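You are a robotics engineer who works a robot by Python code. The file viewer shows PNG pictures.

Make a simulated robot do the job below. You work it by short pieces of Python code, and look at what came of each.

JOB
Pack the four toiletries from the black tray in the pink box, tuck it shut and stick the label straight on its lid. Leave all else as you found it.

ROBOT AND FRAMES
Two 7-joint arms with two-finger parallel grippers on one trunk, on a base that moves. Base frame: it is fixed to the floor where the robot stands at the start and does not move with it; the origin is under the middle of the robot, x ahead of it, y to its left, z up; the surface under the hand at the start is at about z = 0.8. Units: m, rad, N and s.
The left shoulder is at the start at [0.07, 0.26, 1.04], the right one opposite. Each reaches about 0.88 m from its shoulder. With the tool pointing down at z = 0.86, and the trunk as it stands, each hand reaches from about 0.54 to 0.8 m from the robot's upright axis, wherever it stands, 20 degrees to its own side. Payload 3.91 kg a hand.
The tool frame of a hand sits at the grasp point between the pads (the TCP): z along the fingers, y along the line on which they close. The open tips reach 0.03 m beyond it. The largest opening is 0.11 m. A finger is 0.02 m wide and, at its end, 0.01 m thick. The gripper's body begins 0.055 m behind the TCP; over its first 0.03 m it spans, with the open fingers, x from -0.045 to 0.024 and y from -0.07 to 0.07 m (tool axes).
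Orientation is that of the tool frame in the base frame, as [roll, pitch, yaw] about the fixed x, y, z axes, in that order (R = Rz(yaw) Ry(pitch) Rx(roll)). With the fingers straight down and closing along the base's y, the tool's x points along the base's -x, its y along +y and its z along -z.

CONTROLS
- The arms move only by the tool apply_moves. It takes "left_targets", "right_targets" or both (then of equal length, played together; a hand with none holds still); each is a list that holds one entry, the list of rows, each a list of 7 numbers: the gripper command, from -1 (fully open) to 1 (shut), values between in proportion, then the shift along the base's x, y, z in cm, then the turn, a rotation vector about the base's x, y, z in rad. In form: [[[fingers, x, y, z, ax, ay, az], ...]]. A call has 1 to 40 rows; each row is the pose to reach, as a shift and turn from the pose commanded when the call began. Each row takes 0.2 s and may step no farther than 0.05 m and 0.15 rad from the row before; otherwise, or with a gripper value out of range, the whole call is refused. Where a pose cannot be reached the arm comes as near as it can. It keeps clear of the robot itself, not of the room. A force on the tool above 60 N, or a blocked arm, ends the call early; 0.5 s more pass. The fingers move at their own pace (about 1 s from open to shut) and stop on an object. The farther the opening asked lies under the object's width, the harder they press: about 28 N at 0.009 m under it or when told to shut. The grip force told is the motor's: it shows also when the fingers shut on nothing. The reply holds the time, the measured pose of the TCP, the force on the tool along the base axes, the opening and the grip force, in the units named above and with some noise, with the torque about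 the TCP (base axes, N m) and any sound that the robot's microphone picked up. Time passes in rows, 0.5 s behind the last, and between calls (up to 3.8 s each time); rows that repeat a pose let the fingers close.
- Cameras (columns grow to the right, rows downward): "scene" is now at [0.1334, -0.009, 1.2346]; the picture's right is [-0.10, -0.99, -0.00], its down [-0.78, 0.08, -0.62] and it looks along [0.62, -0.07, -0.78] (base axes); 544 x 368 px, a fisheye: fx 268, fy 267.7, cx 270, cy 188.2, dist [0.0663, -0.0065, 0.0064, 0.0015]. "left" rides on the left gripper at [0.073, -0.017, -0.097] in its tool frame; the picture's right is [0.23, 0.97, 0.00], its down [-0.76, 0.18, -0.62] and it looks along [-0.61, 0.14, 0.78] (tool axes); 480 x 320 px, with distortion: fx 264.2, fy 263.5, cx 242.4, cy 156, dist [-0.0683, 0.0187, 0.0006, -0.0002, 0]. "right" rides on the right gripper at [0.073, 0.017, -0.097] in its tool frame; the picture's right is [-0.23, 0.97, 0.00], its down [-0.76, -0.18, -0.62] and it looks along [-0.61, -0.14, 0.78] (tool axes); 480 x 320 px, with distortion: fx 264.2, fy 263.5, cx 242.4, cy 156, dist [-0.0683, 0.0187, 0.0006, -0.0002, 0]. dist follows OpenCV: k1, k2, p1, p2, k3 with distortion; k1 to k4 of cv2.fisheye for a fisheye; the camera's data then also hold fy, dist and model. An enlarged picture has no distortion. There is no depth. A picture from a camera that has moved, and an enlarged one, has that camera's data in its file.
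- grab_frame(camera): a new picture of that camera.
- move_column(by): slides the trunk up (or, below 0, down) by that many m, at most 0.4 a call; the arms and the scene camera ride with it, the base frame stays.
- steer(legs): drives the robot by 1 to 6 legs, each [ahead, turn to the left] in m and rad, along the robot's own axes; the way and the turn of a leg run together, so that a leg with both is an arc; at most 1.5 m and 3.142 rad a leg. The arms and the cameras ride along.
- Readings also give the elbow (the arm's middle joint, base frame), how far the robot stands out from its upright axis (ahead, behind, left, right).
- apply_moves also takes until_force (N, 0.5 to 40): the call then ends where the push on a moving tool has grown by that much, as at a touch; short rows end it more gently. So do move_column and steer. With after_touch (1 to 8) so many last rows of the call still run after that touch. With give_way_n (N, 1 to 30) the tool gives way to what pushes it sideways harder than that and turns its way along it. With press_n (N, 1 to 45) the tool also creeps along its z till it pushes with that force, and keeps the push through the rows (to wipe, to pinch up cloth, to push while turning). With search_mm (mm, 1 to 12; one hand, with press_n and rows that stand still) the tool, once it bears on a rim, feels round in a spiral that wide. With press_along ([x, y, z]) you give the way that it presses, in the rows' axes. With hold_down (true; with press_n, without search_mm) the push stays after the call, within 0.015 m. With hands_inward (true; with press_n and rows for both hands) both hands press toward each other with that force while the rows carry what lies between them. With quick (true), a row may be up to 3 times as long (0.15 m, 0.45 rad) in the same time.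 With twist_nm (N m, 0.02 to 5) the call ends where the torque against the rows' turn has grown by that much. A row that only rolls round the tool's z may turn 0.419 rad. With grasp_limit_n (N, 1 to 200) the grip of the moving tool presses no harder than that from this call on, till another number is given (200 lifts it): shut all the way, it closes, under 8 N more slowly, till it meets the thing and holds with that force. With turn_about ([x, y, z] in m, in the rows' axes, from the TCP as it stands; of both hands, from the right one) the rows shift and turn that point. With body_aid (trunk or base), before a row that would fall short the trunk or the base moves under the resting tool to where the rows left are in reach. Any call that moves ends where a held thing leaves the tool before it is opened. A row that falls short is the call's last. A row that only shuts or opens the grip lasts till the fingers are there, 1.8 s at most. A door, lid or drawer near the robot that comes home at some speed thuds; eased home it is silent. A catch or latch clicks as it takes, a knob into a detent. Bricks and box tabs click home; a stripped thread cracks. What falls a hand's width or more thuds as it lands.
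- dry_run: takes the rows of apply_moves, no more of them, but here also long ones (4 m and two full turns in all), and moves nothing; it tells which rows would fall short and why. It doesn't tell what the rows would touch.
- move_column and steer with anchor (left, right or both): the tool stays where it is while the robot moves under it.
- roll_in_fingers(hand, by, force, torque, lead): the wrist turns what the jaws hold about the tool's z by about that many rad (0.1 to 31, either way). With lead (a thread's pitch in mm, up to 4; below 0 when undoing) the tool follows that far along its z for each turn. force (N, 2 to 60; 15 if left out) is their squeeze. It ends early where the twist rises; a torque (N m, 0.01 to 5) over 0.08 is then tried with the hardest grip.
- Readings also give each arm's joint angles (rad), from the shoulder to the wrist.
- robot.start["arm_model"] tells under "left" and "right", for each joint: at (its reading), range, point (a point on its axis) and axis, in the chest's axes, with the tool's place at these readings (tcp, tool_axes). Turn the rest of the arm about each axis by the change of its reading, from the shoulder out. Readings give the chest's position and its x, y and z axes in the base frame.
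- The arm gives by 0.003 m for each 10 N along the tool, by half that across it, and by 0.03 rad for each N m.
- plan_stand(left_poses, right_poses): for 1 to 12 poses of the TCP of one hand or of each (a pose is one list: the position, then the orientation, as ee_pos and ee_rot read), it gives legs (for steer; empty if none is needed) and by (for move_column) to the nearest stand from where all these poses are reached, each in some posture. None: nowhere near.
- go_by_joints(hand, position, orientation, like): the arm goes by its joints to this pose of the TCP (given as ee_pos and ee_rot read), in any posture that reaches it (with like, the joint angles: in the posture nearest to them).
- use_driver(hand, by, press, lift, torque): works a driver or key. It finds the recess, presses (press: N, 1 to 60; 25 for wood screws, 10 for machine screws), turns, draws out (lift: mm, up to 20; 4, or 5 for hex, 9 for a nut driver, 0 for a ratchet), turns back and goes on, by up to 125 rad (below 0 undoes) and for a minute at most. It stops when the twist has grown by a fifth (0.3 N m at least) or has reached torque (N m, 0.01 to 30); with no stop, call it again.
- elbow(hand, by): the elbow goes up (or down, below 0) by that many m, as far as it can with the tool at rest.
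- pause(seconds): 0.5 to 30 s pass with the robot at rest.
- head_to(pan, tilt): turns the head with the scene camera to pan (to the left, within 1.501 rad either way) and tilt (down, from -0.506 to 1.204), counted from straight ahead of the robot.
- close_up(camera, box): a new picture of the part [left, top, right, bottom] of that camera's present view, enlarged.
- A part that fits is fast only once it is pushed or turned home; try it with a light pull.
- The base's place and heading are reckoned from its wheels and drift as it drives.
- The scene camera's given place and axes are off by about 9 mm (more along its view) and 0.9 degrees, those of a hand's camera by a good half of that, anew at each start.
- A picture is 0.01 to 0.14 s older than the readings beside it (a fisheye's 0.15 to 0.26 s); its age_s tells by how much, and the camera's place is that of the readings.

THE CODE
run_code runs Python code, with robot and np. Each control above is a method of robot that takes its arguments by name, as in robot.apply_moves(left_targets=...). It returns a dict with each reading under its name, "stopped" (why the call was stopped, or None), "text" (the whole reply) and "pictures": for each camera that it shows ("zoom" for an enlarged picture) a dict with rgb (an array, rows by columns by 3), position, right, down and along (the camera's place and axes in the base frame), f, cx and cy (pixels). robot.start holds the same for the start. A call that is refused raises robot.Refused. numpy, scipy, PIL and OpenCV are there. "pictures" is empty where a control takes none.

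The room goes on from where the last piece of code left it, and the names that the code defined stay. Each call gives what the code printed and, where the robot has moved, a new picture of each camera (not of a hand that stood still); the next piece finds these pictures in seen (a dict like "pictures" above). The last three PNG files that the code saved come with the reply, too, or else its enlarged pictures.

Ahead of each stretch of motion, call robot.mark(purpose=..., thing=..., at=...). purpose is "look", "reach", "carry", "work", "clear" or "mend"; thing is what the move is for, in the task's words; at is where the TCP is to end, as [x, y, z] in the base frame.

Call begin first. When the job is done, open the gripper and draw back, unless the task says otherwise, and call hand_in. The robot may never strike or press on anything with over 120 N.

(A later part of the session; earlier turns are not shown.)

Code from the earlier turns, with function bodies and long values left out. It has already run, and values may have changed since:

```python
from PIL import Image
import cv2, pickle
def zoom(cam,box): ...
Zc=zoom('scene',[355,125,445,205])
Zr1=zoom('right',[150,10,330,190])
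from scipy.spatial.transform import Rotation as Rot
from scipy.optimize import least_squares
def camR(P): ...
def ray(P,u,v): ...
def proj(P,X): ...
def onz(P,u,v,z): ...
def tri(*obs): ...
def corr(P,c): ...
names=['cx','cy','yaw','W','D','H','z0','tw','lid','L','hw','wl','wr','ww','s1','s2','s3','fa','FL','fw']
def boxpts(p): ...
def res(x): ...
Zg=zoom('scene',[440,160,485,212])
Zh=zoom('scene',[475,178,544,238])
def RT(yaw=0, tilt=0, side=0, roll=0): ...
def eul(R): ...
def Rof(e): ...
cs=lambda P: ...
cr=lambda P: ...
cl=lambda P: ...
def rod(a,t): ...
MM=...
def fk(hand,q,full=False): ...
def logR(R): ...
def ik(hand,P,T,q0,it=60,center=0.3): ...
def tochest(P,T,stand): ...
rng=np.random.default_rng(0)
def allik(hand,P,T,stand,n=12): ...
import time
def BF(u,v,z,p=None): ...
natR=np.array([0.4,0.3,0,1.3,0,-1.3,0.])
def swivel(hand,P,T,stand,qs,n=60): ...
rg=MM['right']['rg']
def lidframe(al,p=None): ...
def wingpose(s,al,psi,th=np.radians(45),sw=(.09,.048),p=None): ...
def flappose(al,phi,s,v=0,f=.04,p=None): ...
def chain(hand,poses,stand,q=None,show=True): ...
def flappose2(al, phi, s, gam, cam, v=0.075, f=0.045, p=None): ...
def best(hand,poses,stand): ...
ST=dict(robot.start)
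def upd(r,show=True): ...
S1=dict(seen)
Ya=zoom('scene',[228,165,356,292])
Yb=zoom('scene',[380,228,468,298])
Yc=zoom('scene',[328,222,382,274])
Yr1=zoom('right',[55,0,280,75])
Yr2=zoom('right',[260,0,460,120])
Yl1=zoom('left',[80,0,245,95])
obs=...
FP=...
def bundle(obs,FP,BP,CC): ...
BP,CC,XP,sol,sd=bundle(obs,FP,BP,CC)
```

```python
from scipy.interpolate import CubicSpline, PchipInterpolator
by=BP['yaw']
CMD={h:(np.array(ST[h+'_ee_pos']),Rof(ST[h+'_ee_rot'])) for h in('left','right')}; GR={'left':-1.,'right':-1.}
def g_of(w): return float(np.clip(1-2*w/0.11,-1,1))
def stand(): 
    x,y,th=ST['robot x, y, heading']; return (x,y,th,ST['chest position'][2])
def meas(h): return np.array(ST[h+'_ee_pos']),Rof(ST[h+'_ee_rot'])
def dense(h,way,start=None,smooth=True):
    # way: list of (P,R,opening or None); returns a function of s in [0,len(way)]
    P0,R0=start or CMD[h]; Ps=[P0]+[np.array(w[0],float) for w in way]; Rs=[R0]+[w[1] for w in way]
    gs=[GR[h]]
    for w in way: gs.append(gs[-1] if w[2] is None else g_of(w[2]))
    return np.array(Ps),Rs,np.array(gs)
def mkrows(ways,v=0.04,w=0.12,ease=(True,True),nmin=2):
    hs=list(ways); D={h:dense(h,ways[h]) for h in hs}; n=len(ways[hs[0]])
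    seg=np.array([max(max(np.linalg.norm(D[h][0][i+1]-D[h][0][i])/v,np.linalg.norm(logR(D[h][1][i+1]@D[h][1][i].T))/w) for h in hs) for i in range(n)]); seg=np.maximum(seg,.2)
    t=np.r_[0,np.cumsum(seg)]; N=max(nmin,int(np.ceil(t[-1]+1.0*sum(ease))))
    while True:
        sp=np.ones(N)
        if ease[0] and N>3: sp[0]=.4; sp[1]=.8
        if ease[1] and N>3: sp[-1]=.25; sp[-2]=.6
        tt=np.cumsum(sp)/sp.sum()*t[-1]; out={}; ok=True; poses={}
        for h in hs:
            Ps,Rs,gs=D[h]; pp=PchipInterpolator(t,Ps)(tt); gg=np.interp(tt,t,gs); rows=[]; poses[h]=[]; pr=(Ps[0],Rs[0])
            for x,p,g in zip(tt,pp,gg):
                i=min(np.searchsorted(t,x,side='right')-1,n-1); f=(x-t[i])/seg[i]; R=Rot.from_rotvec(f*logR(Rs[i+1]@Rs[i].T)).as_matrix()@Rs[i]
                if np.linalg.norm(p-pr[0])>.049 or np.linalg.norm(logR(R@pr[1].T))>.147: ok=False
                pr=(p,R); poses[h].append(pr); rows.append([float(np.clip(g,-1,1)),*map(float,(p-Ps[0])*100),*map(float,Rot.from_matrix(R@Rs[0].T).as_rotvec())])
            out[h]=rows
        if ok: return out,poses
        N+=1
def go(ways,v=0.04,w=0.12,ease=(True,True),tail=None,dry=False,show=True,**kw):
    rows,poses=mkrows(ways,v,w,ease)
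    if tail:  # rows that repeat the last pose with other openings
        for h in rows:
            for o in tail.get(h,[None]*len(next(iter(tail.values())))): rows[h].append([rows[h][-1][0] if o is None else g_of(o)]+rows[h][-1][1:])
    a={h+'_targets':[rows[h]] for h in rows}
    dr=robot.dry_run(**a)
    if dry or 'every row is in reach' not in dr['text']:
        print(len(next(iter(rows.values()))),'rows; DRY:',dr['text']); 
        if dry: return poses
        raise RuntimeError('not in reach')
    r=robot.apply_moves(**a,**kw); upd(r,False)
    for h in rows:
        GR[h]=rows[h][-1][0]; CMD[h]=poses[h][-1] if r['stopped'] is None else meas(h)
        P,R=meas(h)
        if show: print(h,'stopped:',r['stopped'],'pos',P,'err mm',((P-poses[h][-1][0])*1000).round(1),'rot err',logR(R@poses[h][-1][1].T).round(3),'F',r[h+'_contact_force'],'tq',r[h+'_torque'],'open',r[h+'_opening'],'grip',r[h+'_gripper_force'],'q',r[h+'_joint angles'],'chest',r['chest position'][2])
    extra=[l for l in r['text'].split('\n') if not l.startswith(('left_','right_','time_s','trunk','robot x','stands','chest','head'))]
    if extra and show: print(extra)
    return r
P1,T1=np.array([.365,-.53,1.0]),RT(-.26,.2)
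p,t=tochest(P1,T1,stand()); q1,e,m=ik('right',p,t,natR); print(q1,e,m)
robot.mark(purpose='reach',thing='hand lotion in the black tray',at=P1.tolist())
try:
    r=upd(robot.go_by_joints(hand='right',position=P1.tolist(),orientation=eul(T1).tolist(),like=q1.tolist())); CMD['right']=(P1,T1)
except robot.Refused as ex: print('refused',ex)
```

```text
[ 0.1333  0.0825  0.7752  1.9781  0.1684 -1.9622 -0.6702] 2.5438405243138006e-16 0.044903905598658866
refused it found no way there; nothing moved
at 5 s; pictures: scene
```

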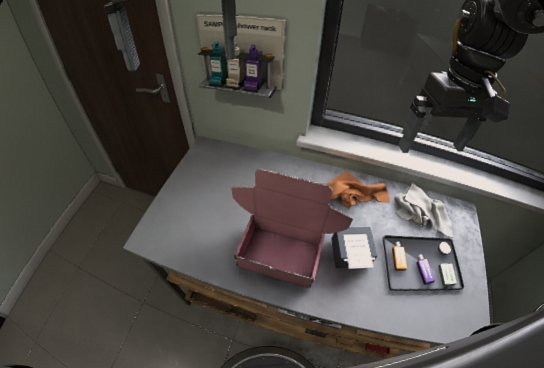

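```python
def dryseq(h,seq):
    P0,R0=CMD[h]; rows=[[0,*map(float,(np.array(P)-P0)*100),*map(float,Rot.from_matrix(R@R0.T).as_rotvec())] for P,R in seq]
    return robot.dry_run(**{h+'_targets':[rows]})['text']
tl=.105
def trip(P,yaw,u,v,yb=None):
    yb=by if yb is None else yb
    return [([P[0]-.01,P[1],.93],RT(yaw,tl)),([P[0],P[1],.836],RT(yaw,tl)),([P[0]-.01,P[1],.935],RT(yaw,tl)),(BF(-.01,-.25,.94),RT(by,tl+.05)),(BF(0,v,.935),RT(yb,tl)),(BF(u,v,.838),RT(yb,tl)),(BF(0,v,.935),RT(yb,tl)),(BF(-.01,-.25,.94),RT(by,tl+.05))]
print('orange',dryseq('right',trip([.43,-.487],-.26,0,.062)))
print('purple',dryseq('right',trip([.365,-.57],0,0,.006)))
print('soap',dryseq('right',trip([.338,-.65],-.17,0.015,-.056)))
print('balm',dryseq('right',trip([.435,-.684],-.5,-.03,-.056)))
# joint-linear deviation search
q0=np.array(ST['right_joint angles']); cz=ST['chest position'][2]
def dev(q0,q1,h='right'):
    ps=np.array([fk(h,q0+(q1-q0)*s)[0] for s in np.linspace(0,1,15)]); a,b=ps[0],ps[-1]; u=(b-a); s=np.clip((ps-a)@u/(u@u),0,1)
    return np.linalg.norm(ps-a-np.outer(s,u),axis=1).max(), min(a[2],b[2])-ps[:,2].min()
res_=[]
for P in ([.42,-.5,1.0],[.45,-.5,1.15],[.5,-.5,1.15],[.5,-.45,1.25],[.55,-.45,1.25],[.45,-.6,1.05],[.5,-.6,1.1]):
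    for ti in (.2,.6,1.0):
        p,t=tochest(P,RT(-.26,ti),stand()); q1,e,m=ik('right',p,t,natR)
        if e>.002: continue
        for q in swivel('right',P,RT(-.26,ti),stand(),q1,30)[::3]:
            mg=np.minimum(q-rg[:,0],rg[:,1]-q).min()
            if mg>.05: res_.append((dev(q0,q)[0],P,ti,q.round(2),mg))
for x in sorted(res_,key=lambda x:x[0])[:25]: print(x)
```

```text
orange right hand would fall short: row 5, 8 (row 5: joint 5, 7 at its end (1 is at the shoulder); short by 0.301 m and 0.035 rad; another posture of the arm reaches the last pose; with body_aid the robot looks for a place from which the rows are in reach)
purple right hand would fall short: row 5, 7, 8 (row 5: joint 5, 7 at its end (1 is at the shoulder); short by 0.246 m and 0.035 rad; another posture of the arm reaches the last pose; with body_aid the robot looks for a place from which the rows are in reach)
soap right hand would fall short: row 5, 7, 8 (row 5: joint 5, 7 at its end (1 is at the shoulder); short by 0.182 m and 0.052 rad; another posture of the arm reaches the last pose; with body_aid the robot looks for a place from which the rows are in reach)
balm right hand would fall short: row 5, 6, 7, 8 (row 5: joint 5, 7 at its end (1 is at the shoulder); short by 0.183 m and 0.052 rad; another posture of the arm reaches the last pose; with body_aid the robot looks for a place from which the rows are in reach)
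(np.float64(0.19156493437327848), [0.45, -0.6, 1.05], 1.0, array([ 0.56,  1.51, -1.52,  1.87,  0.43, -0.55,  1.56]), np.float64(0.6393066090175792))
(np.float64(0.1986841113042461), [0.45, -0.6, 1.05], 1.0, array([ 0.31,  1.51, -1.26,  1.87,  0.42, -0.55,  1.55]), np.float64(0.6386247683960167))
(np.float64(0.2044133639622273), [0.45, -0.6, 1.05], 1.0, array([ 0.07,  1.5 , -0.99,  1.88,  0.4 , -0.54,  1.54]), np.float64(0.637854223711743))
(np.float64(0.20899698578310483), [0.45, -0.6, 1.05], 1.0, array([-0.17,  1.49, -0.72,  1.88,  0.37, -0.54,  1.52]), np.float64(0.6368500958143899))
(np.float64(0.21332557914255323), [0.45, -0.6, 1.05], 1.0, array([-0.39,  1.45, -0.45,  1.88,  0.32, -0.53,  1.5 ]), np.float64(0.6352874091157525))
(np.float64(0.21373165924817702), [0.42, -0.5, 1.0], 1.0, array([ 0.63,  1.3 , -1.86,  2.  ,  0.91, -0.77,  1.23]), np.float64(0.513418393596585))
(np.float64(0.21994545919426994), [0.45, -0.6, 1.05], 1.0, array([-0.56,  1.36, -0.18,  1.88,  0.22, -0.52,  1.43]), np.float64(0.5899670564382115))
(np.float64(0.22030374928119564), [0.42, -0.5, 1.0], 1.0, array([ 0.41,  1.31, -1.59,  2.  ,  0.85, -0.76,  1.2 ]), np.float64(0.5096333332871974))
(np.float64(0.2270266278209456), [0.42, -0.5, 1.0], 1.0, array([ 0.19,  1.3 , -1.31,  2.01,  0.78, -0.75,  1.17]), np.float64(0.5061074178804068))
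(np.float64(0.22946041854977786), [0.45, -0.6, 1.05], 1.0, array([-0.59,  1.2 ,  0.05,  1.88,  0.04, -0.51,  1.32]), np.float64(0.5575828807294425))
(np.float64(0.2341275563629891), [0.42, -0.5, 1.0], 1.0, array([-0.02,  1.27, -1.03,  2.01,  0.71, -0.73,  1.14]), np.float64(0.5024892422761167))
(np.float64(0.23660190720672442), [0.45, -0.6, 1.05], 1.0, array([-0.54,  1.01,  0.23,  1.88, -0.17, -0.52,  1.2 ]), np.float64(0.6139117111070435))
(np.float64(0.24092120584857227), [0.45, -0.6, 1.05], 1.0, array([-0.45,  0.83,  0.38,  1.88, -0.38, -0.54,  1.07]), np.float64(0.6372066400074032))
(np.float64(0.242444956171042), [0.42, -0.5, 1.0], 1.0, array([-0.22,  1.21, -0.75,  2.01,  0.62, -0.71,  1.1 ]), np.float64(0.4984812069529254))
(np.float64(0.24769614077645685), [0.45, -0.6, 1.05], 1.0, array([-0.34,  0.66,  0.54,  1.87, -0.59, -0.58,  0.94]), np.float64(0.6471726260697284))
(np.float64(0.25306207091027155), [0.45, -0.6, 1.05], 1.0, array([-0.26,  0.55,  0.65,  1.86, -0.73, -0.62,  0.85]), np.float64(0.6561308614965218))
(np.float64(0.2532574276484033), [0.42, -0.5, 1.0], 1.0, array([-0.37,  1.12, -0.48,  2.02,  0.49, -0.7 ,  1.04]), np.float64(0.4939809987450694))
(np.float64(0.26226750140635363), [0.45, -0.6, 1.05], 1.0, array([-0.12,  0.4 ,  0.82,  1.84, -0.93, -0.69,  0.73]), np.float64(0.5383063402822835))
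(np.float64(0.2667527829223516), [0.42, -0.5, 1.0], 1.0, array([-0.47,  0.98, -0.23,  2.02,  0.32, -0.68,  0.96]), np.float64(0.48961538192176235))
(np.float64(0.273072019823746), [0.45, -0.6, 1.05], 1.0, array([ 0.02,  0.28,  1.01,  1.82, -1.12, -0.77,  0.61]), np.float64(0.3449531986335912))
(np.float64(0.28025879070212234), [0.42, -0.5, 1.0], 1.0, array([-0.5 ,  0.8 , -0.01,  2.03,  0.13, -0.67,  0.87]), np.float64(0.48677967123058297))
(np.float64(0.28586552632175943), [0.45, -0.6, 1.05], 1.0, array([ 0.18,  0.19,  1.2 ,  1.8 , -1.31, -0.87,  0.5 ]), np.float64(0.15822134052943704))
(np.float64(0.29192769668874935), [0.42, -0.5, 1.0], 1.0, array([-0.48,  0.61,  0.19,  2.03, -0.08, -0.67,  0.77]), np.float64(0.48649898207834097))
(np.float64(0.30351877066252475), [0.42, -0.5, 1.0], 1.0, array([-0.42,  0.42,  0.37,  2.02, -0.3 , -0.68,  0.67]), np.float64(0.4891268390040091))
(np.float64(0.3087817942646865), [0.5, -0.45, 1.25], 1.0, array([ 0.32,  0.75, -0.28,  2.4 ,  1.24, -1.77, -0.41]), np.float64(0.11748405037013532))
at 5 s; pictures: scene
```

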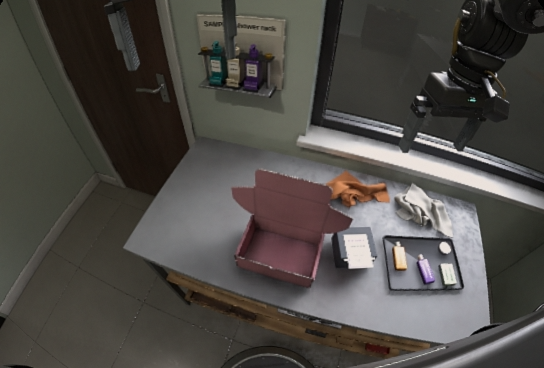

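```python
for via,ti,yw in [([.45,-.55,1.05],1.0,-.26),([.45,-.55,1.05],.6,-.26),([.42,-.55,.95],.7,-.26),([.45,-.6,1.0],.9,-.7),([.42,-.55,1.0],.7,.3),([.40,-.55,1.0],.6,.8),([.45,-.5,1.1],1.3,0.)]:
    print(via,ti,yw,dryseq('right',[(via,RT(yw,ti))]+trip([.43,-.487],-.26,0,.062))[:130])
# swivel range at candidate via poses
for P,ti in [([.40,-.52,.95],.5),([.40,-.52,.95],.35),([.42,-.52,1.0],.6),([.42,-.50,.90],.2)]:
    p,t=tochest(P,RT(-.26,ti),stand()); q1,e,m=ik('right',p,t,natR); print(P,ti)
    for q in swivel('right',P,RT(-.26,ti),stand(),q1,45)[:50:4]: print('   ',q.round(2),np.minimum(q-rg[:,0],rg[:,1]-q).min().round(2),fk('right',q,True)[2][3].round(2))
```

```text
[0.45, -0.55, 1.05] 1.0 -0.26 right hand would fall short: row 6, 9 (row 6: joint 5, 7 at its end (1 is at the shoulder); short by 0.302 m and 0.035 rad; anothe
[0.45, -0.55, 1.05] 0.6 -0.26 right hand would fall short: row 6, 9 (row 6: joint 5, 7 at its end (1 is at the shoulder); short by 0.302 m and 0.035 rad; anothe
[0.42, -0.55, 0.95] 0.7 -0.26 right hand would fall short: row 6, 9 (row 6: joint 5, 7 at its end (1 is at the shoulder); short by 0.302 m and 0.035 rad; anothe
[0.45, -0.6, 1.0] 0.9 -0.7 right hand would fall short: row 6, 9 (row 6: joint 5, 7 at its end (1 is at the shoulder); short by 0.301 m and 0.035 rad; anothe
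[0.42, -0.55, 1.0] 0.7 0.3 right hand would fall short: row 6, 9 (row 6: joint 5, 7 at its end (1 is at the shoulder); short by 0.301 m and 0.035 rad; anothe
[0.4, -0.55, 1.0] 0.6 0.8 right hand would fall short: row 6, 9 (row 6: joint 5, 7 at its end (1 is at the shoulder); short by 0.301 m and 0.035 rad; anothe
[0.45, -0.5, 1.1] 1.3 0.0 right hand would fall short: row 6, 9 (row 6: joint 5, 7 at its end (1 is at the shoulder); short by 0.302 m and 0.035 rad; anothe
[0.4, -0.52, 0.95] 0.5
    [ 0.25  0.87 -0.81  1.58  2.71 -2.33 -1.55] -1.24 [ 0.16 -0.53 -0.25]
    [ 0.13  0.74 -0.44  1.6   2.56 -2.23 -1.73] -1.09 [ 0.14 -0.5  -0.28]
    [ 0.09  0.56 -0.11  1.63  2.4  -2.09 -1.91] -0.93 [ 0.13 -0.46 -0.32]
    [ 0.12  0.36  0.21  1.67  2.22 -1.93 -2.09] -0.75 [ 0.14 -0.4  -0.35]
    [ 0.22  0.17  0.5   1.71  2.   -1.75 -2.22] -0.54 [ 0.18 -0.34 -0.36]
    [ 0.3   0.02  0.73  1.77  1.68 -1.61 -2.17] -0.22 [ 0.21 -0.29 -0.35]
    [ 0.32 -0.06  0.83  1.82  1.31 -1.57 -1.91] 0.16 [ 0.21 -0.26 -0.35]
    [ 0.31 -0.13  0.92  1.86  0.94 -1.55 -1.63] 0.27 [ 0.2  -0.24 -0.35]
    [ 0.32 -0.18  1.02  1.89  0.56 -1.54 -1.36] 0.22 [ 0.2  -0.22 -0.35]
    [ 0.34 -0.21  1.14  1.9   0.18 -1.54 -1.09] 0.19 [ 0.21 -0.21 -0.35]
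    [ 0.37 -0.22  1.26  1.9  -0.2  -1.54 -0.83] 0.18 [ 0.21 -0.21 -0.35]
    [ 0.41 -0.21  1.39  1.89 -0.58 -1.54 -0.57] 0.19 [ 0.22 -0.21 -0.34]
    [ 0.44 -0.19  1.47  1.87 -0.87 -1.55 -0.37] 0.21 [ 0.23 -0.22 -0.34]
[0.4, -0.52, 0.95] 0.35
    [ 0.89  0.95 -1.99  1.48  2.89 -2.63 -0.98] -1.43 [ 0.25 -0.55 -0.16]
    [ 0.69  0.98 -1.61  1.5   2.76 -2.57 -1.12] -1.29 [ 0.22 -0.56 -0.18]
    [ 0.48  0.95 -1.22  1.52  2.63 -2.49 -1.25] -1.16 [ 0.19 -0.55 -0.21]
    [ 0.3   0.88 -0.85  1.54  2.49 -2.38 -1.38] -1.02 [ 0.17 -0.54 -0.24]
    [ 0.17  0.75 -0.49  1.58  2.32 -2.24 -1.51] -0.85 [ 0.15 -0.51 -0.28]
    [ 0.11  0.58 -0.16  1.63  2.11 -2.07 -1.61] -0.64 [ 0.14 -0.46 -0.31]
    [ 0.11  0.39  0.13  1.69  1.83 -1.9  -1.64] -0.37 [ 0.14 -0.41 -0.34]
    [ 0.12  0.23  0.35  1.75  1.48 -1.77 -1.53] -0.02 [ 0.14 -0.36 -0.36]
    [ 0.13  0.11  0.51  1.8   1.11 -1.71 -1.33] 0.3 [ 0.14 -0.32 -0.37]
    [ 0.14  0.03  0.66  1.84  0.72 -1.67 -1.11] 0.33 [ 0.15 -0.29 -0.37]
    [ 0.17 -0.04  0.81  1.86  0.33 -1.66 -0.88] 0.35 [ 0.16 -0.27 -0.37]
    [ 0.22 -0.09  0.96  1.87 -0.06 -1.65 -0.66] 0.31 [ 0.17 -0.25 -0.37]
    [ 0.27 -0.11  1.08  1.86 -0.35 -1.66 -0.49] 0.29 [ 0.18 -0.25 -0.36]
[0.42, -0.52, 1.0] 0.6
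    [ 0.54  1.02 -1.28  1.75  2.86 -2.28 -1.32] -1.39 [ 0.19 -0.57 -0.19]
    [ 0.33  0.96 -0.9   1.76  2.73 -2.23 -1.45] -1.26 [ 0.17 -0.56 -0.22]
    [ 0.18  0.83 -0.53  1.78  2.57 -2.16 -1.59] -1.1 [ 0.14 -0.53 -0.26]
    [ 0.11  0.64 -0.19  1.8   2.37 -2.05 -1.73] -0.9 [ 0.13 -0.48 -0.3 ]
    [ 0.11  0.43  0.12  1.84  2.13 -1.91 -1.85] -0.66 [ 0.14 -0.42 -0.34]
    [ 0.17  0.22  0.38  1.88  1.82 -1.78 -1.88] -0.36 [ 0.16 -0.36 -0.36]
    [ 0.23  0.06  0.59  1.92  1.46 -1.69 -1.78] 0.0 [ 0.18 -0.3  -0.36]
    [ 0.28 -0.06  0.77  1.96  1.08 -1.64 -1.6 ] 0.34 [ 0.2  -0.26 -0.36]
    [ 0.33 -0.15  0.93  1.99  0.69 -1.61 -1.4 ] 0.25 [ 0.21 -0.23 -0.35]
    [ 0.4  -0.21  1.1   2.    0.3  -1.6  -1.19] 0.19 [ 0.23 -0.21 -0.34]
    [ 0.47 -0.25  1.28  2.   -0.08 -1.59 -0.98] 0.16 [ 0.25 -0.2  -0.33]
    [ 0.55 -0.25  1.45  1.99 -0.47 -1.6  -0.77] 0.15 [ 0.27 -0.2  -0.32]
    [ 0.62 -0.23  1.59  1.98 -0.76 -1.61 -0.62] 0.17 [ 0.29 -0.2  -0.31]
[0.42, -0.5, 0.9] 0.2
    [ 1.21 -0.02  2.05  1.59  1.03 -0.56 -2.84] 0.16 [ 0.42 -0.28 -0.15]
    [ 1.02 -0.1   1.74  1.55  1.23 -0.72 -2.68] 0.24 [ 0.39 -0.25 -0.2 ]
    [ 0.83 -0.12  1.42  1.51  1.4  -0.9  -2.53] 0.06 [ 0.35 -0.25 -0.25]
    [ 0.65 -0.08  1.1   1.47  1.57 -1.11 -2.38] -0.1 [ 0.31 -0.26 -0.29]
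    [ 0.49  0.01  0.78  1.42  1.71 -1.33 -2.23] -0.25 [ 0.27 -0.28 -0.32]
    [ 0.36  0.13  0.47  1.38  1.84 -1.57 -2.07] -0.37 [ 0.23 -0.32 -0.34]
    [ 0.28  0.17  0.35  1.44  1.66 -1.65 -1.77] -0.19 [ 0.2  -0.33 -0.35]
    [ 0.22  0.13  0.39  1.53  1.32 -1.64 -1.46] 0.15 [ 0.18 -0.32 -0.36]
    [ 0.18  0.1   0.46  1.6   0.96 -1.63 -1.16] 0.38 [ 0.16 -0.31 -0.36]
    [ 0.15  0.06  0.55  1.64  0.59 -1.62 -0.88] 0.39 [ 0.15 -0.3  -0.37]
    [ 0.15  0.03  0.65  1.66  0.21 -1.61 -0.61] 0.39 [ 0.15 -0.29 -0.37]
    [ 0.16  0.01  0.77  1.67 -0.17 -1.61 -0.34] 0.39 [ 0.15 -0.29 -0.37]
    [ 0.18  0.01  0.85  1.65 -0.46 -1.62 -0.13] 0.39 [ 0.16 -0.29 -0.37]
at 5 s; pictures: scene
```

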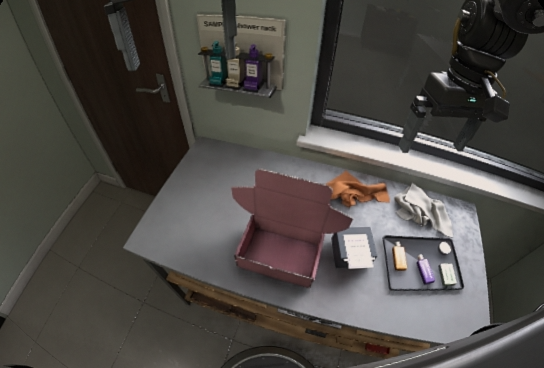

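```python
from scipy.optimize import minimize
def hop(h,qa,qb,n=9):
    F=[fk(h,qa+(qb-qa)*s) for s in np.linspace(0,1,n)]; ps=np.array([f[0] for f in F]); a,b=ps[0],ps[-1]; u=b-a; s=np.clip((ps-a)@u/(u@u+1e-9),0,1)
    dv=np.linalg.norm(ps-a-np.outer(s,u),axis=1).max(); sink=min(a[2],b[2])-ps[:,2].min()
    ln=np.linalg.norm(np.diff(ps,axis=0),axis=1).sum(); rot=sum(np.linalg.norm(logR(F[i+1][1]@F[i][1].T)) for i in range(n-1))
    return dv,sink,ln,rot,ps
def plan2(h,q0,q1,tries=4,extra=None):
    rg=MM[h]['rg']; bestr=None
    def cost(qa):
        c=0
        for a,b in((q0,qa),(qa,q1)):
            dv,sk,ln,rot,ps=hop(h,a,b); c+=ln+.1*rot+200*max(0,dv-.15)**2+200*max(0,sk-.02)**2+.02*np.abs(b-a).max()
            if extra: c+=extra(ps)
        return c
    for i in range(tries):
        x=np.clip((q0+q1)/2+(rng.normal(size=7)*.5 if i else 0),rg[:,0]+.1,rg[:,1]-.1)
        s=minimize(cost,x,bounds=list(zip(rg[:,0]+.1,rg[:,1]-.1)),method='L-BFGS-B',options=dict(maxiter=40))
        if bestr is None or s.fun<bestr.fun: bestr=s
    return bestr.x,bestr.fun
t0=time.time()
P1,T1=np.array([.39,-.52,.97]),RT(-.26,.25)
p,t=tochest(P1,T1,stand()); qn,e,m=ik('right',p,t,natR)
cands=[q for q in swivel('right',P1,T1,stand(),qn,25)[::5] if np.minimum(q-rg[:,0],rg[:,1]-q).min()>.15]
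for q1 in cands:
    qa,c=plan2('right',q0,q1,2); print(q1.round(2),qa.round(2),round(c,3),[np.round(hop('right',a,b)[:4],3) for a,b in((q0,qa),(qa,q1))],(fk('right',qa)[0]+[0,0,cz]).round(3),fk('right',qa)[1][:,2].round(2))
print(time.time()-t0)
```

```text
[ 0.09  0.12  0.59  1.89  0.53 -1.82 -0.83] [ 0.45  0.85 -0.76  2.17 -1.37 -1.91  2.22] 1.096 [array([0.146, 0.   , 0.425, 1.635]), array([0.048, 0.   , 0.277, 1.192])] [ 0.487 -0.412  1.106] [ 0.78 -0.55 -0.3 ]
[ 0.15  0.02  0.78  1.9   0.14 -1.81 -0.65] [ 0.46  0.84 -0.72  2.16 -1.37 -1.91  2.18] 1.125 [array([0.15 , 0.   , 0.428, 1.682]), array([0.054, 0.   , 0.305, 1.174])] [ 0.496 -0.416  1.115] [ 0.77 -0.57 -0.29]
[ 0.26 -0.06  1.02  1.9  -0.34 -1.81 -0.43] [ 0.5   0.82 -0.69  2.11 -1.37 -1.86  2.16] 1.176 [array([0.151, 0.   , 0.428, 1.692]), array([0.073, 0.   , 0.365, 1.135])] [ 0.516 -0.418  1.123] [ 0.76 -0.57 -0.31]
[ 0.4  -0.1   1.27  1.87 -0.82 -1.85 -0.22] [ 0.58  0.79 -0.65  2.01 -1.37 -1.71  2.15] 1.245 [array([0.151, 0.   , 0.439, 1.641]), array([0.103, 0.   , 0.446, 1.024])] [ 0.552 -0.423  1.125] [ 0.73 -0.55 -0.39]
19.452831029891968
at 5 s; pictures: none, as the robot has not moved
```

```python
from scipy.spatial import cKDTree
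def boxgrid(x,y,z,st=.008):
    g=[np.linspace(a,b,max(2,int(np.ceil(abs(b-a)/st))+1)) for a,b in(x,y,z)]; G=np.array(np.meshgrid(*g,indexing='ij')); m=np.ones(G.shape[1:],bool); m[1:-1,1:-1,1:-1]=False
    return G[:,m].T
def handparts(h,op):
    s=1 if h=='right' else -1; D={}
    D['fingers']=np.vstack([boxgrid((-.01,.01),(sg*op/2,sg*(op/2+.01)),(-.005,.03),.004) for sg in(1,-1)]+[boxgrid((-.011,.011),(sg*op/2,sg*(op/2+.015)),(-.055,-.005),.005) for sg in(1,-1)])
    D['body']=np.vstack([boxgrid((-.045,.024),(-.07,.07),(-.085,-.055)),boxgrid((-.05,.035),(-.07,.07),(-.11,-.085))])
    a=np.linspace(0,2*np.pi,30); D['wrist']=np.array([[.05*np.cos(t),.05*np.sin(t),z] for t in a for z in np.arange(-.24,-.105,.01)])
    c=np.array([.073,.017*s,-.097]); al=np.array([-.61,-.14*s,.78]); ri=np.array([-.23*s,.97,0]); dn=np.cross(al,ri)
    D['cam']=c+boxgrid((-.025,.025),(-.025,.025),(-.03,.005))@np.array([ri,dn,al]); return D
def boxcloud(al=np.pi/2,pl=0,pr=0,phi=0,p=None,parts=False):
    p=p or BP; W,D,H=p['W']/2,p['D']/2,p['H']; Rz=rod([0,0,1],p['yaw']); o=BF(0,0,p['z0'],p); C={}
    C['walls']=np.vstack([boxgrid((-D,D),(s*W,s*(W-p['tw'])),(0,H),.004) for s in(1,-1)]+[boxgrid((s*D,s*(D-.003)),(-W,W),(0,H),.004) for s in(1,-1)])@Rz.T+o
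    h,e,n,y=lidframe(al,p); C['lid']=np.array([h+e*a+y*b for a in np.linspace(0,p['L'],35) for b in np.linspace(-p['hw'],p['hw'],50)])
    fd=e*np.cos(phi)+n*np.sin(phi); C['flap']=np.array([h+e*p['L']+fd*a+y*b for a in np.linspace(0,p['FL'],18) for b in np.linspace(-p['fw'],p['fw'],50)])
    for s,ps,nm in((1,pl,'wingL'),(-1,pr,'wingR')):
        wd=s*y*np.cos(ps)+n*np.sin(ps); C[nm]=np.array([h+s*y*p['hw']+wd*w+e*a for w in np.linspace(0,p['ww'],18) for a in np.linspace(p['s1']*(w/p['ww'])**2,p['s3']+(p['s2']-p['s3'])*w/p['ww'],30)])
    return C
ly=np.arctan2(*(XP['lab_fl']-XP['lab_nl']+XP['lab_fr']-XP['lab_nr'])[[1,0]]); LC=np.mean([XP[k] for k in XP if k.startswith('lab_')],0); print(ly,LC)
DISP=boxgrid((-.03,.09),(-.06,.06),(-.07,0))@rod([0,0,1],ly).T+LC
def clear(h,P,R,op,C):
    out={}; HP=handparts(h,op)
    for cn,c in C.items():
        tr=cKDTree(c)
        for pn,pt in HP.items(): out[pn+'-'+cn]=tr.query(pt@R.T+P)[0].min()
    out['table']=min((pt@R.T+P)[:,2].min() for k,pt in HP.items())-.8
    return out
def fmt(o,n=3): return ' '.join('%s %.0f'%(k,v*1000) for k,v in sorted(o.items(),key=lambda x:x[1])[:n])
C0=boxcloud(BP['lid']); C0['disp']=DISP
q1=cands[0]; qa,c=plan2('right',q0,q1,1)
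for a,b in((q0,qa),(qa,q1)):
    for s in np.linspace(0,1,7):
        p,t,pts,ax=fk('right',a+(b-a)*s,True); P=p+[0,0,cz]; print(P.round(3),t[:,2].round(2),t[:,0].round(2),pts[3].round(2),fmt(clear('right',P,t,.11,C0),2))
```

```text
-0.09619367853391518 [ 0.4544 -0.3212  0.8723]
[ 0.421 -0.318  1.36 ] [ 0.  0. -1.] [-1. -0. -0.] [ 0.27 -0.51  0.2 ] fingers-flap 249 fingers-lid 317
[ 0.483 -0.294  1.294] [ 0.22  0.02 -0.97] [-0.96 -0.17 -0.22] [ 0.32 -0.51  0.13] fingers-flap 168 fingers-lid 239
[ 0.529 -0.271  1.238] [ 0.44  0.08 -0.9 ] [-0.86 -0.25 -0.44] [ 0.35 -0.51  0.05] fingers-flap 101 fingers-lid 175
[ 0.557 -0.266  1.193] [ 0.63  0.07 -0.77] [-0.74 -0.24 -0.63] [ 0.35 -0.52 -0.03] fingers-flap 57 body-flap 116
[ 0.564 -0.29   1.155] [ 0.78 -0.04 -0.63] [-0.62 -0.2  -0.76] [ 0.32 -0.52 -0.11] fingers-flap 40 body-flap 63
[ 0.542 -0.343  1.124] [ 0.84 -0.27 -0.48] [-0.53 -0.2  -0.82] [ 0.27 -0.53 -0.18] fingers-flap 57 body-flap 60
[ 0.487 -0.412  1.106] [ 0.78 -0.55 -0.3 ] [-0.51 -0.26 -0.82] [ 0.21 -0.53 -0.23] body-wingR 97 fingers-wingR 98
[ 0.487 -0.412  1.106] [ 0.78 -0.55 -0.3 ] [-0.51 -0.26 -0.82] [ 0.21 -0.53 -0.23] body-wingR 97 fingers-wingR 98
[ 0.509 -0.406  1.114] [ 0.66 -0.63 -0.41] [-0.63 -0.16 -0.76] [ 0.21 -0.5  -0.26] body-flap 89 body-wingR 96
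[ 0.522 -0.415  1.115] [ 0.53 -0.63 -0.57] [-0.75 -0.04 -0.66] [ 0.2  -0.47 -0.29] body-flap 95 body-wingR 110
[ 0.52  -0.438  1.104] [ 0.41 -0.54 -0.73] [-0.85  0.08 -0.53] [ 0.19 -0.43 -0.32] body-flap 121 body-wingR 125
[ 0.5   -0.47   1.076] [ 0.31 -0.39 -0.86] [-0.9   0.16 -0.4 ] [ 0.17 -0.4  -0.34] fingers-wingR 135 body-wingR 139
[ 0.457 -0.501  1.03 ] [ 0.26 -0.22 -0.94] [-0.93  0.21 -0.31] [ 0.15 -0.36 -0.36] fingers-disp 131 fingers-wingR 155
[ 0.389 -0.52   0.97 ] [ 0.24 -0.06 -0.97] [-0.94  0.25 -0.25] [ 0.13 -0.32 -0.37] fingers-disp 104 table 138
at 5 s; pictures: none, as the robot has not moved
```

```python
trL=cKDTree(np.vstack([C0['flap'],C0['wingR'],C0['lid']])-[0,0,cz])
ex=lambda ps:100*(np.maximum(0,.19-trL.query(ps)[0])**2).sum()
qa,c=plan2('right',q0,q1,4,ex); print(qa,c,[np.round(hop('right',a,b)[:4],3) for a,b in((q0,qa),(qa,q1))])
worst=9
for a,b in((q0,qa),(qa,q1)):
    for s in np.linspace(0,1,7):
        p,t,pts,ax=fk('right',a+(b-a)*s,True); P=p+[0,0,cz]; o=clear('right',P,t,.11,C0); worst=min(worst,min(o.values())); print(P.round(3),t[:,2].round(2),pts[3].round(2),fmt(o,2))
def gj(h,q,P=None,T=None):
    if P is None:
        x,y,th,z=stand(); p,t=fk(h,q); Rz=rod([0,0,1],th); P=Rz@p+[x,y,z]; T=Rz@t
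    r=robot.go_by_joints(hand=h,position=list(map(float,P)),orientation=eul(T).tolist(),like=list(map(float,q))); upd(r,False); CMD[h]=(np.array(P),T)
    print(r['stopped'],r[h+'_ee_pos'],r[h+'_joint angles'],r['time_s'],r['chest position']); return r
if worst>.09:
    robot.mark(purpose='reach',thing='hand lotion in the black tray',at=P1.tolist())
    try:
        gj('right',qa); gj('right',q1,P1,T1)
    except robot.Refused as e_: print('refused',e_)
```

```text
[ 0.8602  0.7401 -0.8454  1.9195 -1.3661 -1.6821  2.1627] 1.1458450951399182 [array([0.118, 0.   , 0.384, 1.611]), array([0.033, 0.   , 0.388, 1.068])]
[ 0.421 -0.318  1.36 ] [ 0.  0. -1.] [ 0.27 -0.51  0.2 ] fingers-flap 249 fingers-lid 317
[ 0.493 -0.292  1.322] [ 0.25  0.03 -0.97] [ 0.32 -0.51  0.15] fingers-flap 192 fingers-lid 264
[ 0.555 -0.268  1.292] [ 0.48  0.07 -0.87] [ 0.35 -0.5   0.09] fingers-flap 154 body-flap 224
[ 0.603 -0.26   1.269] [ 0.67  0.06 -0.74] [ 0.36 -0.5   0.02] fingers-flap 143 cam-flap 170
[ 0.633 -0.277  1.246] [ 0.81 -0.04 -0.58] [ 0.36 -0.5  -0.05] cam-flap 118 body-flap 147
[ 0.64  -0.322  1.219] [ 0.87 -0.24 -0.44] [ 0.34 -0.5  -0.11] cam-flap 83 body-flap 111
[ 0.616 -0.386  1.187] [ 0.8  -0.51 -0.3 ] [ 0.31 -0.5  -0.18] body-flap 89 cam-flap 101
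[ 0.616 -0.386  1.187] [ 0.8  -0.51 -0.3 ] [ 0.31 -0.5  -0.18] body-flap 89 cam-flap 101
[ 0.624 -0.367  1.19 ] [ 0.75 -0.52 -0.4 ] [ 0.3  -0.47 -0.22] cam-flap 79 body-flap 88
[ 0.622 -0.376  1.182] [ 0.67 -0.51 -0.54] [ 0.28 -0.44 -0.26] cam-flap 87 body-flap 101
[ 0.603 -0.408  1.156] [ 0.55 -0.46 -0.7 ] [ 0.26 -0.41 -0.29] body-flap 116 cam-flap 118
[ 0.56  -0.452  1.107] [ 0.43 -0.35 -0.83] [ 0.22 -0.38 -0.33] body-flap 146 cam-wingR 156
[ 0.489 -0.493  1.041] [ 0.32 -0.21 -0.93] [ 0.18 -0.35 -0.35] fingers-disp 138 fingers-wingR 147
[ 0.389 -0.52   0.97 ] [ 0.24 -0.06 -0.97] [ 0.13 -0.32 -0.37] fingers-disp 104 table 138
at 5 s; pictures: none, as the robot has not moved
```

```python
robot.mark(purpose='reach',thing='hand lotion in the black tray',at=P1.tolist())
try:
    gj('right',qa); gj('right',q1,P1,T1)
except robot.Refused as e_: print('refused',e_)
print('orange',dryseq('right',trip([.43,-.487],-.26,0,.062)))
print('balm',dryseq('right',trip([.435,-.684],-.5,-.03,-.056)))
```

```text
None [0.6166, -0.3865, 1.1869] [0.895, 0.768, -0.92, 1.923, -1.274, -1.662, 2.131] 8.8 [0.0009, -0.0005, 1.42]
None [0.3893, -0.521, 0.9691] [0.099, 0.103, 0.609, 1.883, 0.499, -1.815, -0.827] 12.6 [0.0009, -0.0006, 1.4197]
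orange right hand would fall short: row 4, 5, 6, 7, 8 (row 4: the arm would meet the robot's body; short by 0.178 m and 0.157 rad; another posture of the arm reaches the last pose; with body_aid the robot looks for a place from which the rows are in reach)
balm right hand would fall short: row 4, 5, 6, 7, 8 (row 4: the arm would meet the robot's body; short by 0.233 m and 0.07 rad; another posture of the arm reaches the last pose; with body_aid the robot looks for a place from which the rows are in reach)
at 13 s; pictures: scene, right
```

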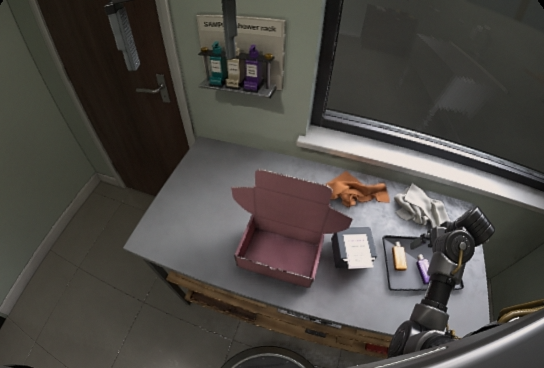

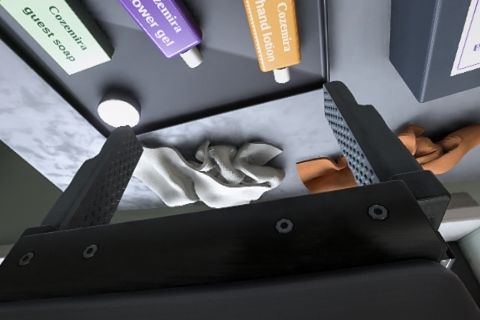

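```python
S2=dict(seen)
W1=zoom('scene',[385,195,505,350])
Xr1=zoom('right',[0,0,330,150])
pre=[([.43,-.487,.836],RT(-.26,tl)),([.42,-.487,.93],RT(-.26,tl))]
for u in (0.0,):
  for ti in (.1,.25,.4):
    for z in (.93,.97):
      for yw in (by,by+.3,by-.3):
        print(u,ti,z,round(yw,2),dryseq('right',pre+[(BF(u+.02,-.32,z),RT(yw,ti)),(BF(u,-.25,z),RT(yw,ti)),(BF(u,-.18,z),RT(yw,ti)),(BF(u,-.1,z),RT(yw,ti)),(BF(0,0,z),RT(by,tl)),(BF(0,.06,.93),RT(by,tl)),(BF(0,.06,.838),RT(by,tl))])[:150])
```

```text
0.0 0.1 0.93 -0.41 right hand would fall short: row 3, 4, 5, 6, 7, 8, 9 (row 3: the arm would meet the robot's body; short by 0.102 m and 0.157 rad; another posture of t
0.0 0.1 0.93 -0.11 right hand would fall short: row 3, 4, 5, 6, 7, 8, 9 (row 3: the arm would meet the robot's body; short by 0.1 m and 0.157 rad; another posture of the
0.0 0.1 0.93 -0.71 right hand would fall short: row 3, 4, 5, 6, 7, 8, 9 (row 3: the arm would meet the robot's body; short by 0.103 m and 0.454 rad; another posture of t
0.0 0.1 0.97 -0.41 right hand would fall short: row 3, 4, 5, 6, 7, 8, 9 (row 3: the arm would meet the robot's body; short by 0.11 m and 0.157 rad; another posture of th
0.0 0.1 0.97 -0.11 right hand would fall short: row 3, 4, 5, 6, 7, 8, 9 (row 3: the arm would meet the robot's body; short by 0.11 m and 0.157 rad; another posture of th
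0.0 0.1 0.97 -0.71 right hand would fall short: row 3, 4, 5, 6, 7, 8, 9 (row 3: the arm would meet the robot's body; short by 0.11 m and 0.454 rad; another posture of th
0.0 0.25 0.93 -0.41 right hand would fall short: row 3, 4, 5, 6, 7, 8, 9 (row 3: the arm would meet the robot's body; short by 0.079 m and 0.157 rad; another posture of t
0.0 0.25 0.93 -0.11 right hand would fall short: row 9 (row 9: the arm would meet the robot's body; short by 0.078 m and 0.0 rad; another posture of the arm reaches the l
0.0 0.25 0.93 -0.71 right hand would fall short: row 3, 4, 5, 6, 7, 8, 9 (row 3: the arm would meet the robot's body; short by 0.102 m and 0.454 rad; another posture of t
0.0 0.25 0.97 -0.41 right hand would fall short: row 3, 4, 5, 6, 7, 8, 9 (row 3: the arm would meet the robot's body; short by 0.109 m and 0.209 rad; another posture of t
0.0 0.25 0.97 -0.11 right hand would fall short: row 3, 4, 5, 6, 7, 8, 9 (row 3: the arm would meet the robot's body; short by 0.108 m and 0.209 rad; another posture of t
0.0 0.25 0.97 -0.71 right hand would fall short: row 3, 4, 5, 6, 7, 8, 9 (row 3: the arm would meet the robot's body; short by 0.111 m and 0.471 rad; another posture of t
0.0 0.4 0.93 -0.41 right hand would fall short: row 9 (row 9: the arm would meet the robot's body; short by 0.081 m and 0.0 rad; another posture of the arm reaches the l
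0.0 0.4 0.93 -0.11 right hand would fall short: row 9 (row 9: the arm would meet the robot's body; short by 0.093 m and 0.0 rad; another posture of the arm reaches the l
0.0 0.4 0.93 -0.71 right hand would fall short: row 9 (row 9: the arm would meet the robot's body; short by 0.074 m and 0.0 rad; another posture of the arm reaches the l
0.0 0.4 0.97 -0.41 right hand would fall short: row 9 (row 9: the arm would meet the robot's body; short by 0.074 m and 0.0 rad; another posture of the arm reaches the l
0.0 0.4 0.97 -0.11 right hand would fall short: row 9 (row 9: the arm would meet the robot's body; short by 0.069 m and 0.0 rad; another posture of the arm reaches the l
0.0 0.4 0.97 -0.71 right hand would fall short: row 3, 4, 5, 6, 7, 8, 9 (row 3: the arm would meet the robot's body; short by 0.11 m and 0.524 rad; another posture of th
at 13 s; pictures: scene, 054_zoom.png, 055_zoom.png
```

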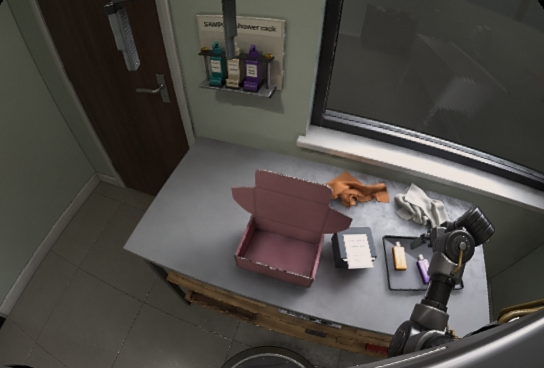

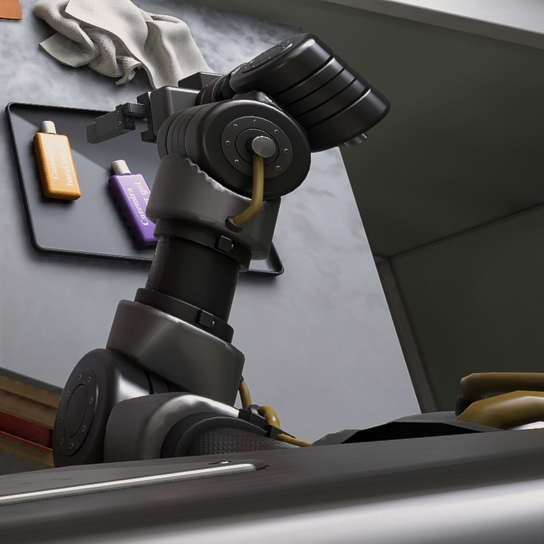

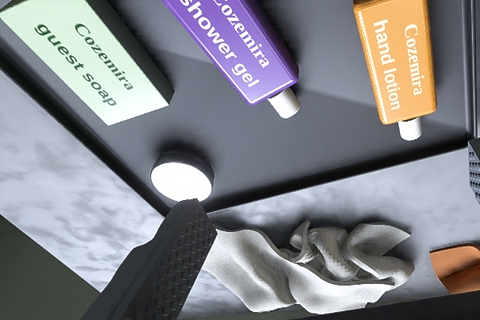

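```python
import itertools
t0=time.time()
def tst(ti,yw,sd,tp,v,u=0.0,z=.94):
    pre=[([.43,-.487,.836],RT(-.26,tp)),([.42,-.487,.93],RT(-.26,tp))]
    s=dryseq('right',pre+[(BF(.02,-.32,z),RT(yw,ti,sd)),(BF(0,-.25,z),RT(yw,ti,sd)),(BF(0,-.18,z),RT(yw,ti,sd)),(BF(0,-.1,z),RT(by,(ti+tp)/2,sd/2)),(BF(0,v,.93),RT(by,tp)),(BF(u,v,.838),RT(by,tp))])
    return 'ok' if 'every' in s else s[28:110]
for ti,yw,sd,tp in itertools.product((.3,.5),(by,by+.4),(0,.25,-.25),(.1,.2)):
    print(ti,round(yw,2),sd,tp,[tst(ti,yw,sd,tp,v)[:75] for v in (.06,-.056)])
print(time.time()-t0)
```

```text
0.3 -0.41 0 0.1 [" row 3, 4, 5, 6, 7, 8 (row 3: the arm would meet the robot's body; short by", " row 3, 4, 5, 6, 7, 8 (row 3: the arm would meet the robot's body; short by"]
0.3 -0.41 0 0.2 ['ok', 'ok']
0.3 -0.41 0.25 0.1 [" row 8 (row 8: the arm would meet the robot's body; short by 0.08 m and 0.0", 'ok']
0.3 -0.41 0.25 0.2 [" row 8 (row 8: the arm would meet the robot's body; short by 0.056 m and 0.", 'ok']
0.3 -0.41 -0.25 0.1 [" row 3, 4, 5, 6, 7, 8 (row 3: the arm would meet the robot's body; short by", " row 3, 4, 5, 6, 7, 8 (row 3: the arm would meet the robot's body; short by"]
0.3 -0.41 -0.25 0.2 ['ok', 'ok']
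0.3 -0.01 0 0.1 [" row 8 (row 8: the arm would meet the robot's body; short by 0.079 m and 0.", 'ok']
0.3 -0.01 0 0.2 ['ok', 'ok']
0.3 -0.01 0.25 0.1 [" row 8 (row 8: the arm would meet the robot's body; short by 0.084 m and 0.", 'ok']
0.3 -0.01 0.25 0.2 [" row 8 (row 8: the arm would meet the robot's body; short by 0.065 m and 0.", 'ok']
0.3 -0.01 -0.25 0.1 [" row 8 (row 8: the arm would meet the robot's body; short by 0.078 m and 0.", 'ok']
0.3 -0.01 -0.25 0.2 ['ok', 'ok']
0.5 -0.41 0 0.1 [" row 8 (row 8: the arm would meet the robot's body; short by 0.091 m and 0.", 'ok']
0.5 -0.41 0 0.2 [" row 8 (row 8: the arm would meet the robot's body; short by 0.022 m and 0.", 'ok']
0.5 -0.41 0.25 0.1 [" row 3, 4, 5, 8 (row 3: the arm would meet the robot's body; short by 0.017", " row 3, 4, 5 (row 3: the arm would meet the robot's body; short by 0.017 m "]
0.5 -0.41 0.25 0.2 [" row 3, 4, 5, 6, 8 (row 3: the arm would meet the robot's body; short by 0.", " row 3, 4, 5, 6 (row 3: the arm would meet the robot's body; short by 0.023"]
0.5 -0.41 -0.25 0.1 [" row 8 (row 8: the arm would meet the robot's body; short by 0.075 m and 0.", 'ok']
0.5 -0.41 -0.25 0.2 ['ok', 'ok']
0.5 -0.01 0 0.1 [" row 3, 4, 5, 6, 8 (row 3: the arm would meet the robot's body; short by 0.", " row 3, 4, 5, 6 (row 3: the arm would meet the robot's body; short by 0.009"]
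0.5 -0.01 0 0.2 [" row 3, 4, 5, 6, 7, 8 (row 3: the arm would meet the robot's body; short by", " row 3, 4, 5, 6 (row 3: the arm would meet the robot's body; short by 0.012"]
0.5 -0.01 0.25 0.1 [" row 4, 5, 6, 7, 8 (row 4: the arm would meet the robot's body; short by 0.", " row 4, 5, 6 (row 4: the arm would meet the robot's body; short by 0.009 m "]
0.5 -0.01 0.25 0.2 [" row 4, 5, 6, 7, 8 (row 4: the arm would meet the robot's body; short by 0.", " row 4, 5, 6 (row 4: the arm would meet the robot's body; short by 0.022 m "]
0.5 -0.01 -0.25 0.1 [" row 3 (row 3: the arm would meet the robot's body; short by 0.003 m and 0.", " row 3 (row 3: the arm would meet the robot's body; short by 0.003 m and 0."]
0.5 -0.01 -0.25 0.2 [" row 8 (row 8: the arm would meet the robot's body; short by 0.065 m and 0.", 'ok']
31.195934772491455
at 13 s; pictures: scene
```

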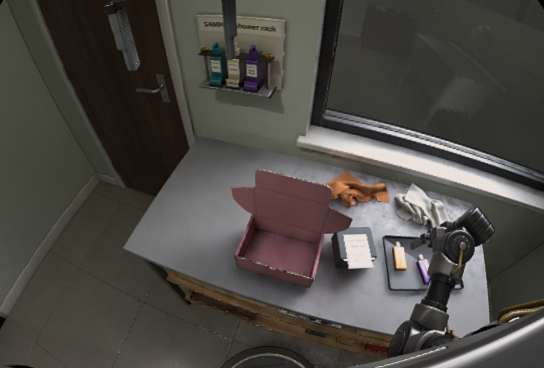

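```python
FP['soap_fl'].append(('r',Xr1,168,105)); FP['soap_fr'].append(('r',Xr1,109,126)); FP['balm'].append(('r',Xr1,182,181.5)); FP['lab_fr'].append(('r',S2['right'],450.5,75.5))
BP,CC,XP,sol,sd=bundle(obs,FP,BP,CC); by=BP['yaw']
print({k:round(v,4) for k,v in BP.items()}); print(CC); print(sol.cost,len(sol.fun),np.abs(sol.fun).max())
for k,v in XP.items(): print(k,v)
def ortho(P,c,z,ctr,half,yaw=0,res=.0005):
    n=int(2*half/res); a=(np.arange(n)-n/2+.5)*res; U,V=np.meshgrid(-a,-a,indexing='ij'); cy,sy=np.cos(yaw),np.sin(yaw)
    X=np.c_[(ctr[0]+cy*U-sy*V).ravel(),(ctr[1]+sy*U+cy*V).ravel(),np.full(n*n,z)]; Q=corr(P,CC[c]); uv=proj(Q,X).astype(np.float32).reshape(n,n,2)
    im=cv2.remap(np.ascontiguousarray(P['rgb']),uv[...,0],uv[...,1],cv2.INTER_CUBIC); return im
def grid(im,half,step=.02,res=.0005):
    im=im.copy(); n=im.shape[0]
    for k in np.arange(-int(half/step),int(half/step)+1):
        i=int(round(n/2+k*step/res))
        if 0<=i<n: col=(255,0,0) if k==0 else (0,255,255); im[i,::3]=col; im[::3,i]=col
    return im
ims=[grid(ortho(P,c,.82,(.39,-.58),.15),.15) for P,c in((Yb,'s'),(Xr1,'r'))]
Image.fromarray(np.hstack(ims)).save('o.png')
```

```text
{'cx': 0.4955, 'cy': -0.0874, 'yaw': -0.4086, 'W': 0.2372, 'D': 0.1532, 'H': 0.0814, 'z0': 0.8002, 'tw': 0.0094, 'lid': 1.5943, 'L': 0.1477, 'hw': 0.1073, 'wl': -0.0129, 'wr': -0.0193, 'ww': 0.0712, 's1': 0.0637, 's2': 0.1141, 's3': 0.1405, 'fa': 0.0119, 'FL': 0.0746, 'fw': 0.1023}
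{'s': array([-0.0007,  0.0006,  0.0147,  0.0016,  0.0076, -0.0094]), 'l': array([-0.0062, -0.0002, -0.0051,  0.004 , -0.0048,  0.0031]), 'r': array([ 0.0078, -0.0025, -0.0008, -0.005 ,  0.0014, -0.0013])}
35.354718693583834 231 2.9427557714767016
lab_fl [ 0.514  -0.2894  0.8719]
lab_fr [ 0.5072 -0.3652  0.8711]
lab_nr [ 0.3932 -0.3537  0.8714]
lab_nl [ 0.4003 -0.2784  0.8717]
soap_fl [ 0.3772 -0.6347  0.8177]
soap_fr [ 0.3687 -0.6824  0.818 ]
soap_nr [ 0.2957 -0.6681  0.818 ]
soap_nl [ 0.3047 -0.6204  0.818 ]
soapb_nl [ 0.3044 -0.6207  0.8001]
soapb_fl [ 0.3772 -0.6343  0.8003]
balm [ 0.433  -0.6848  0.8146]
or_c [ 0.4285 -0.4873  0.8175]
at 13 s; pictures: o.png
```

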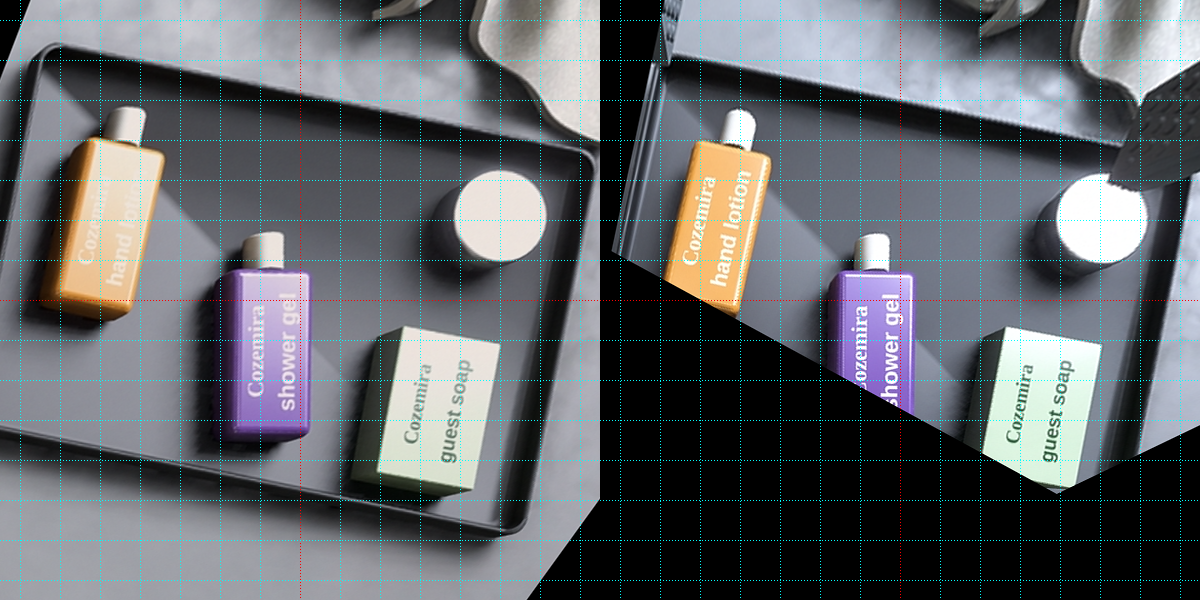

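```python
def up(P,box,k=6):
    l,t,r_,b=box; return cv2.resize(np.ascontiguousarray(P['rgb'][t:b,l:r_]),None,fx=k,fy=k,interpolation=cv2.INTER_CUBIC)
def gam(im,g=.55): return (255*(im/255.)**g).astype(np.uint8)
A=np.hstack([gam(up(S1['right'],(85,110,165,190))),gam(up(S1['right'],(305,65,385,145)))])
B=np.hstack([gam(up(S1['left'],(95,65,175,145))),gam(up(S1['left'],(315,110,395,190)))])
Image.fromarray(np.vstack([A,B])).save('f.png')
def toolcam(h,c=None):
    s=1 if h=='right' else -1; P=dict(S1[h]); p,R=np.array(robot.start[h+'_ee_pos']),Rof(robot.start[h+'_ee_rot']); Q=robot.start['pictures'][h]
    P['position']=R.T@(Q['position']-p); P['right'],P['down'],P['along']=(R.T@camR(Q)).T; return P if c is None else corr(P,c)
for h in('right','left'):
    print(h,toolcam(h)['position'])
    for c in(None,CC[h[0]]): print(proj(toolcam(h,c),[[.01,-.055,.03],[0,-.055,.03],[-.01,-.055,.03],[.01,.055,.03],[0,.055,.03],[-.01,.055,.03]]).round(1).tolist())
C=np.hstack([gam(up(S1['right'],(x-15,y-15,x+15,y+15),8)) for x,y in((27,260),(90,252),(284,227),(378,212))])
D=np.hstack([gam(up(S1['left'],(x-15,y-15,x+15,y+15),8)) for x,y in((87,202),(176,215),(364,241),(427,248))])
Image.fromarray(np.vstack([C,D])).save('g.png')
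```

```text
right [ 0.0722  0.0162 -0.0977]
[[144.6, 121.5], [152.1, 135.7], [159.2, 148.9], [344.4, 79.2], [344.5, 96.7], [344.5, 112.8]]
[[131.1, 124.6], [139.1, 138.6], [146.6, 151.6], [328.7, 83.0], [329.3, 100.3], [329.8, 116.2]]
left [ 0.0737 -0.0171 -0.0959]
[[140.8, 83.7], [140.7, 101.1], [140.8, 117.2], [341.2, 125.8], [333.6, 139.9], [326.5, 153.0]]
[[157.4, 88.0], [156.7, 104.7], [156.2, 120.1], [349.6, 127.8], [342.1, 141.4], [335.0, 154.1]]
at 13 s; pictures: f.png, g.png
```

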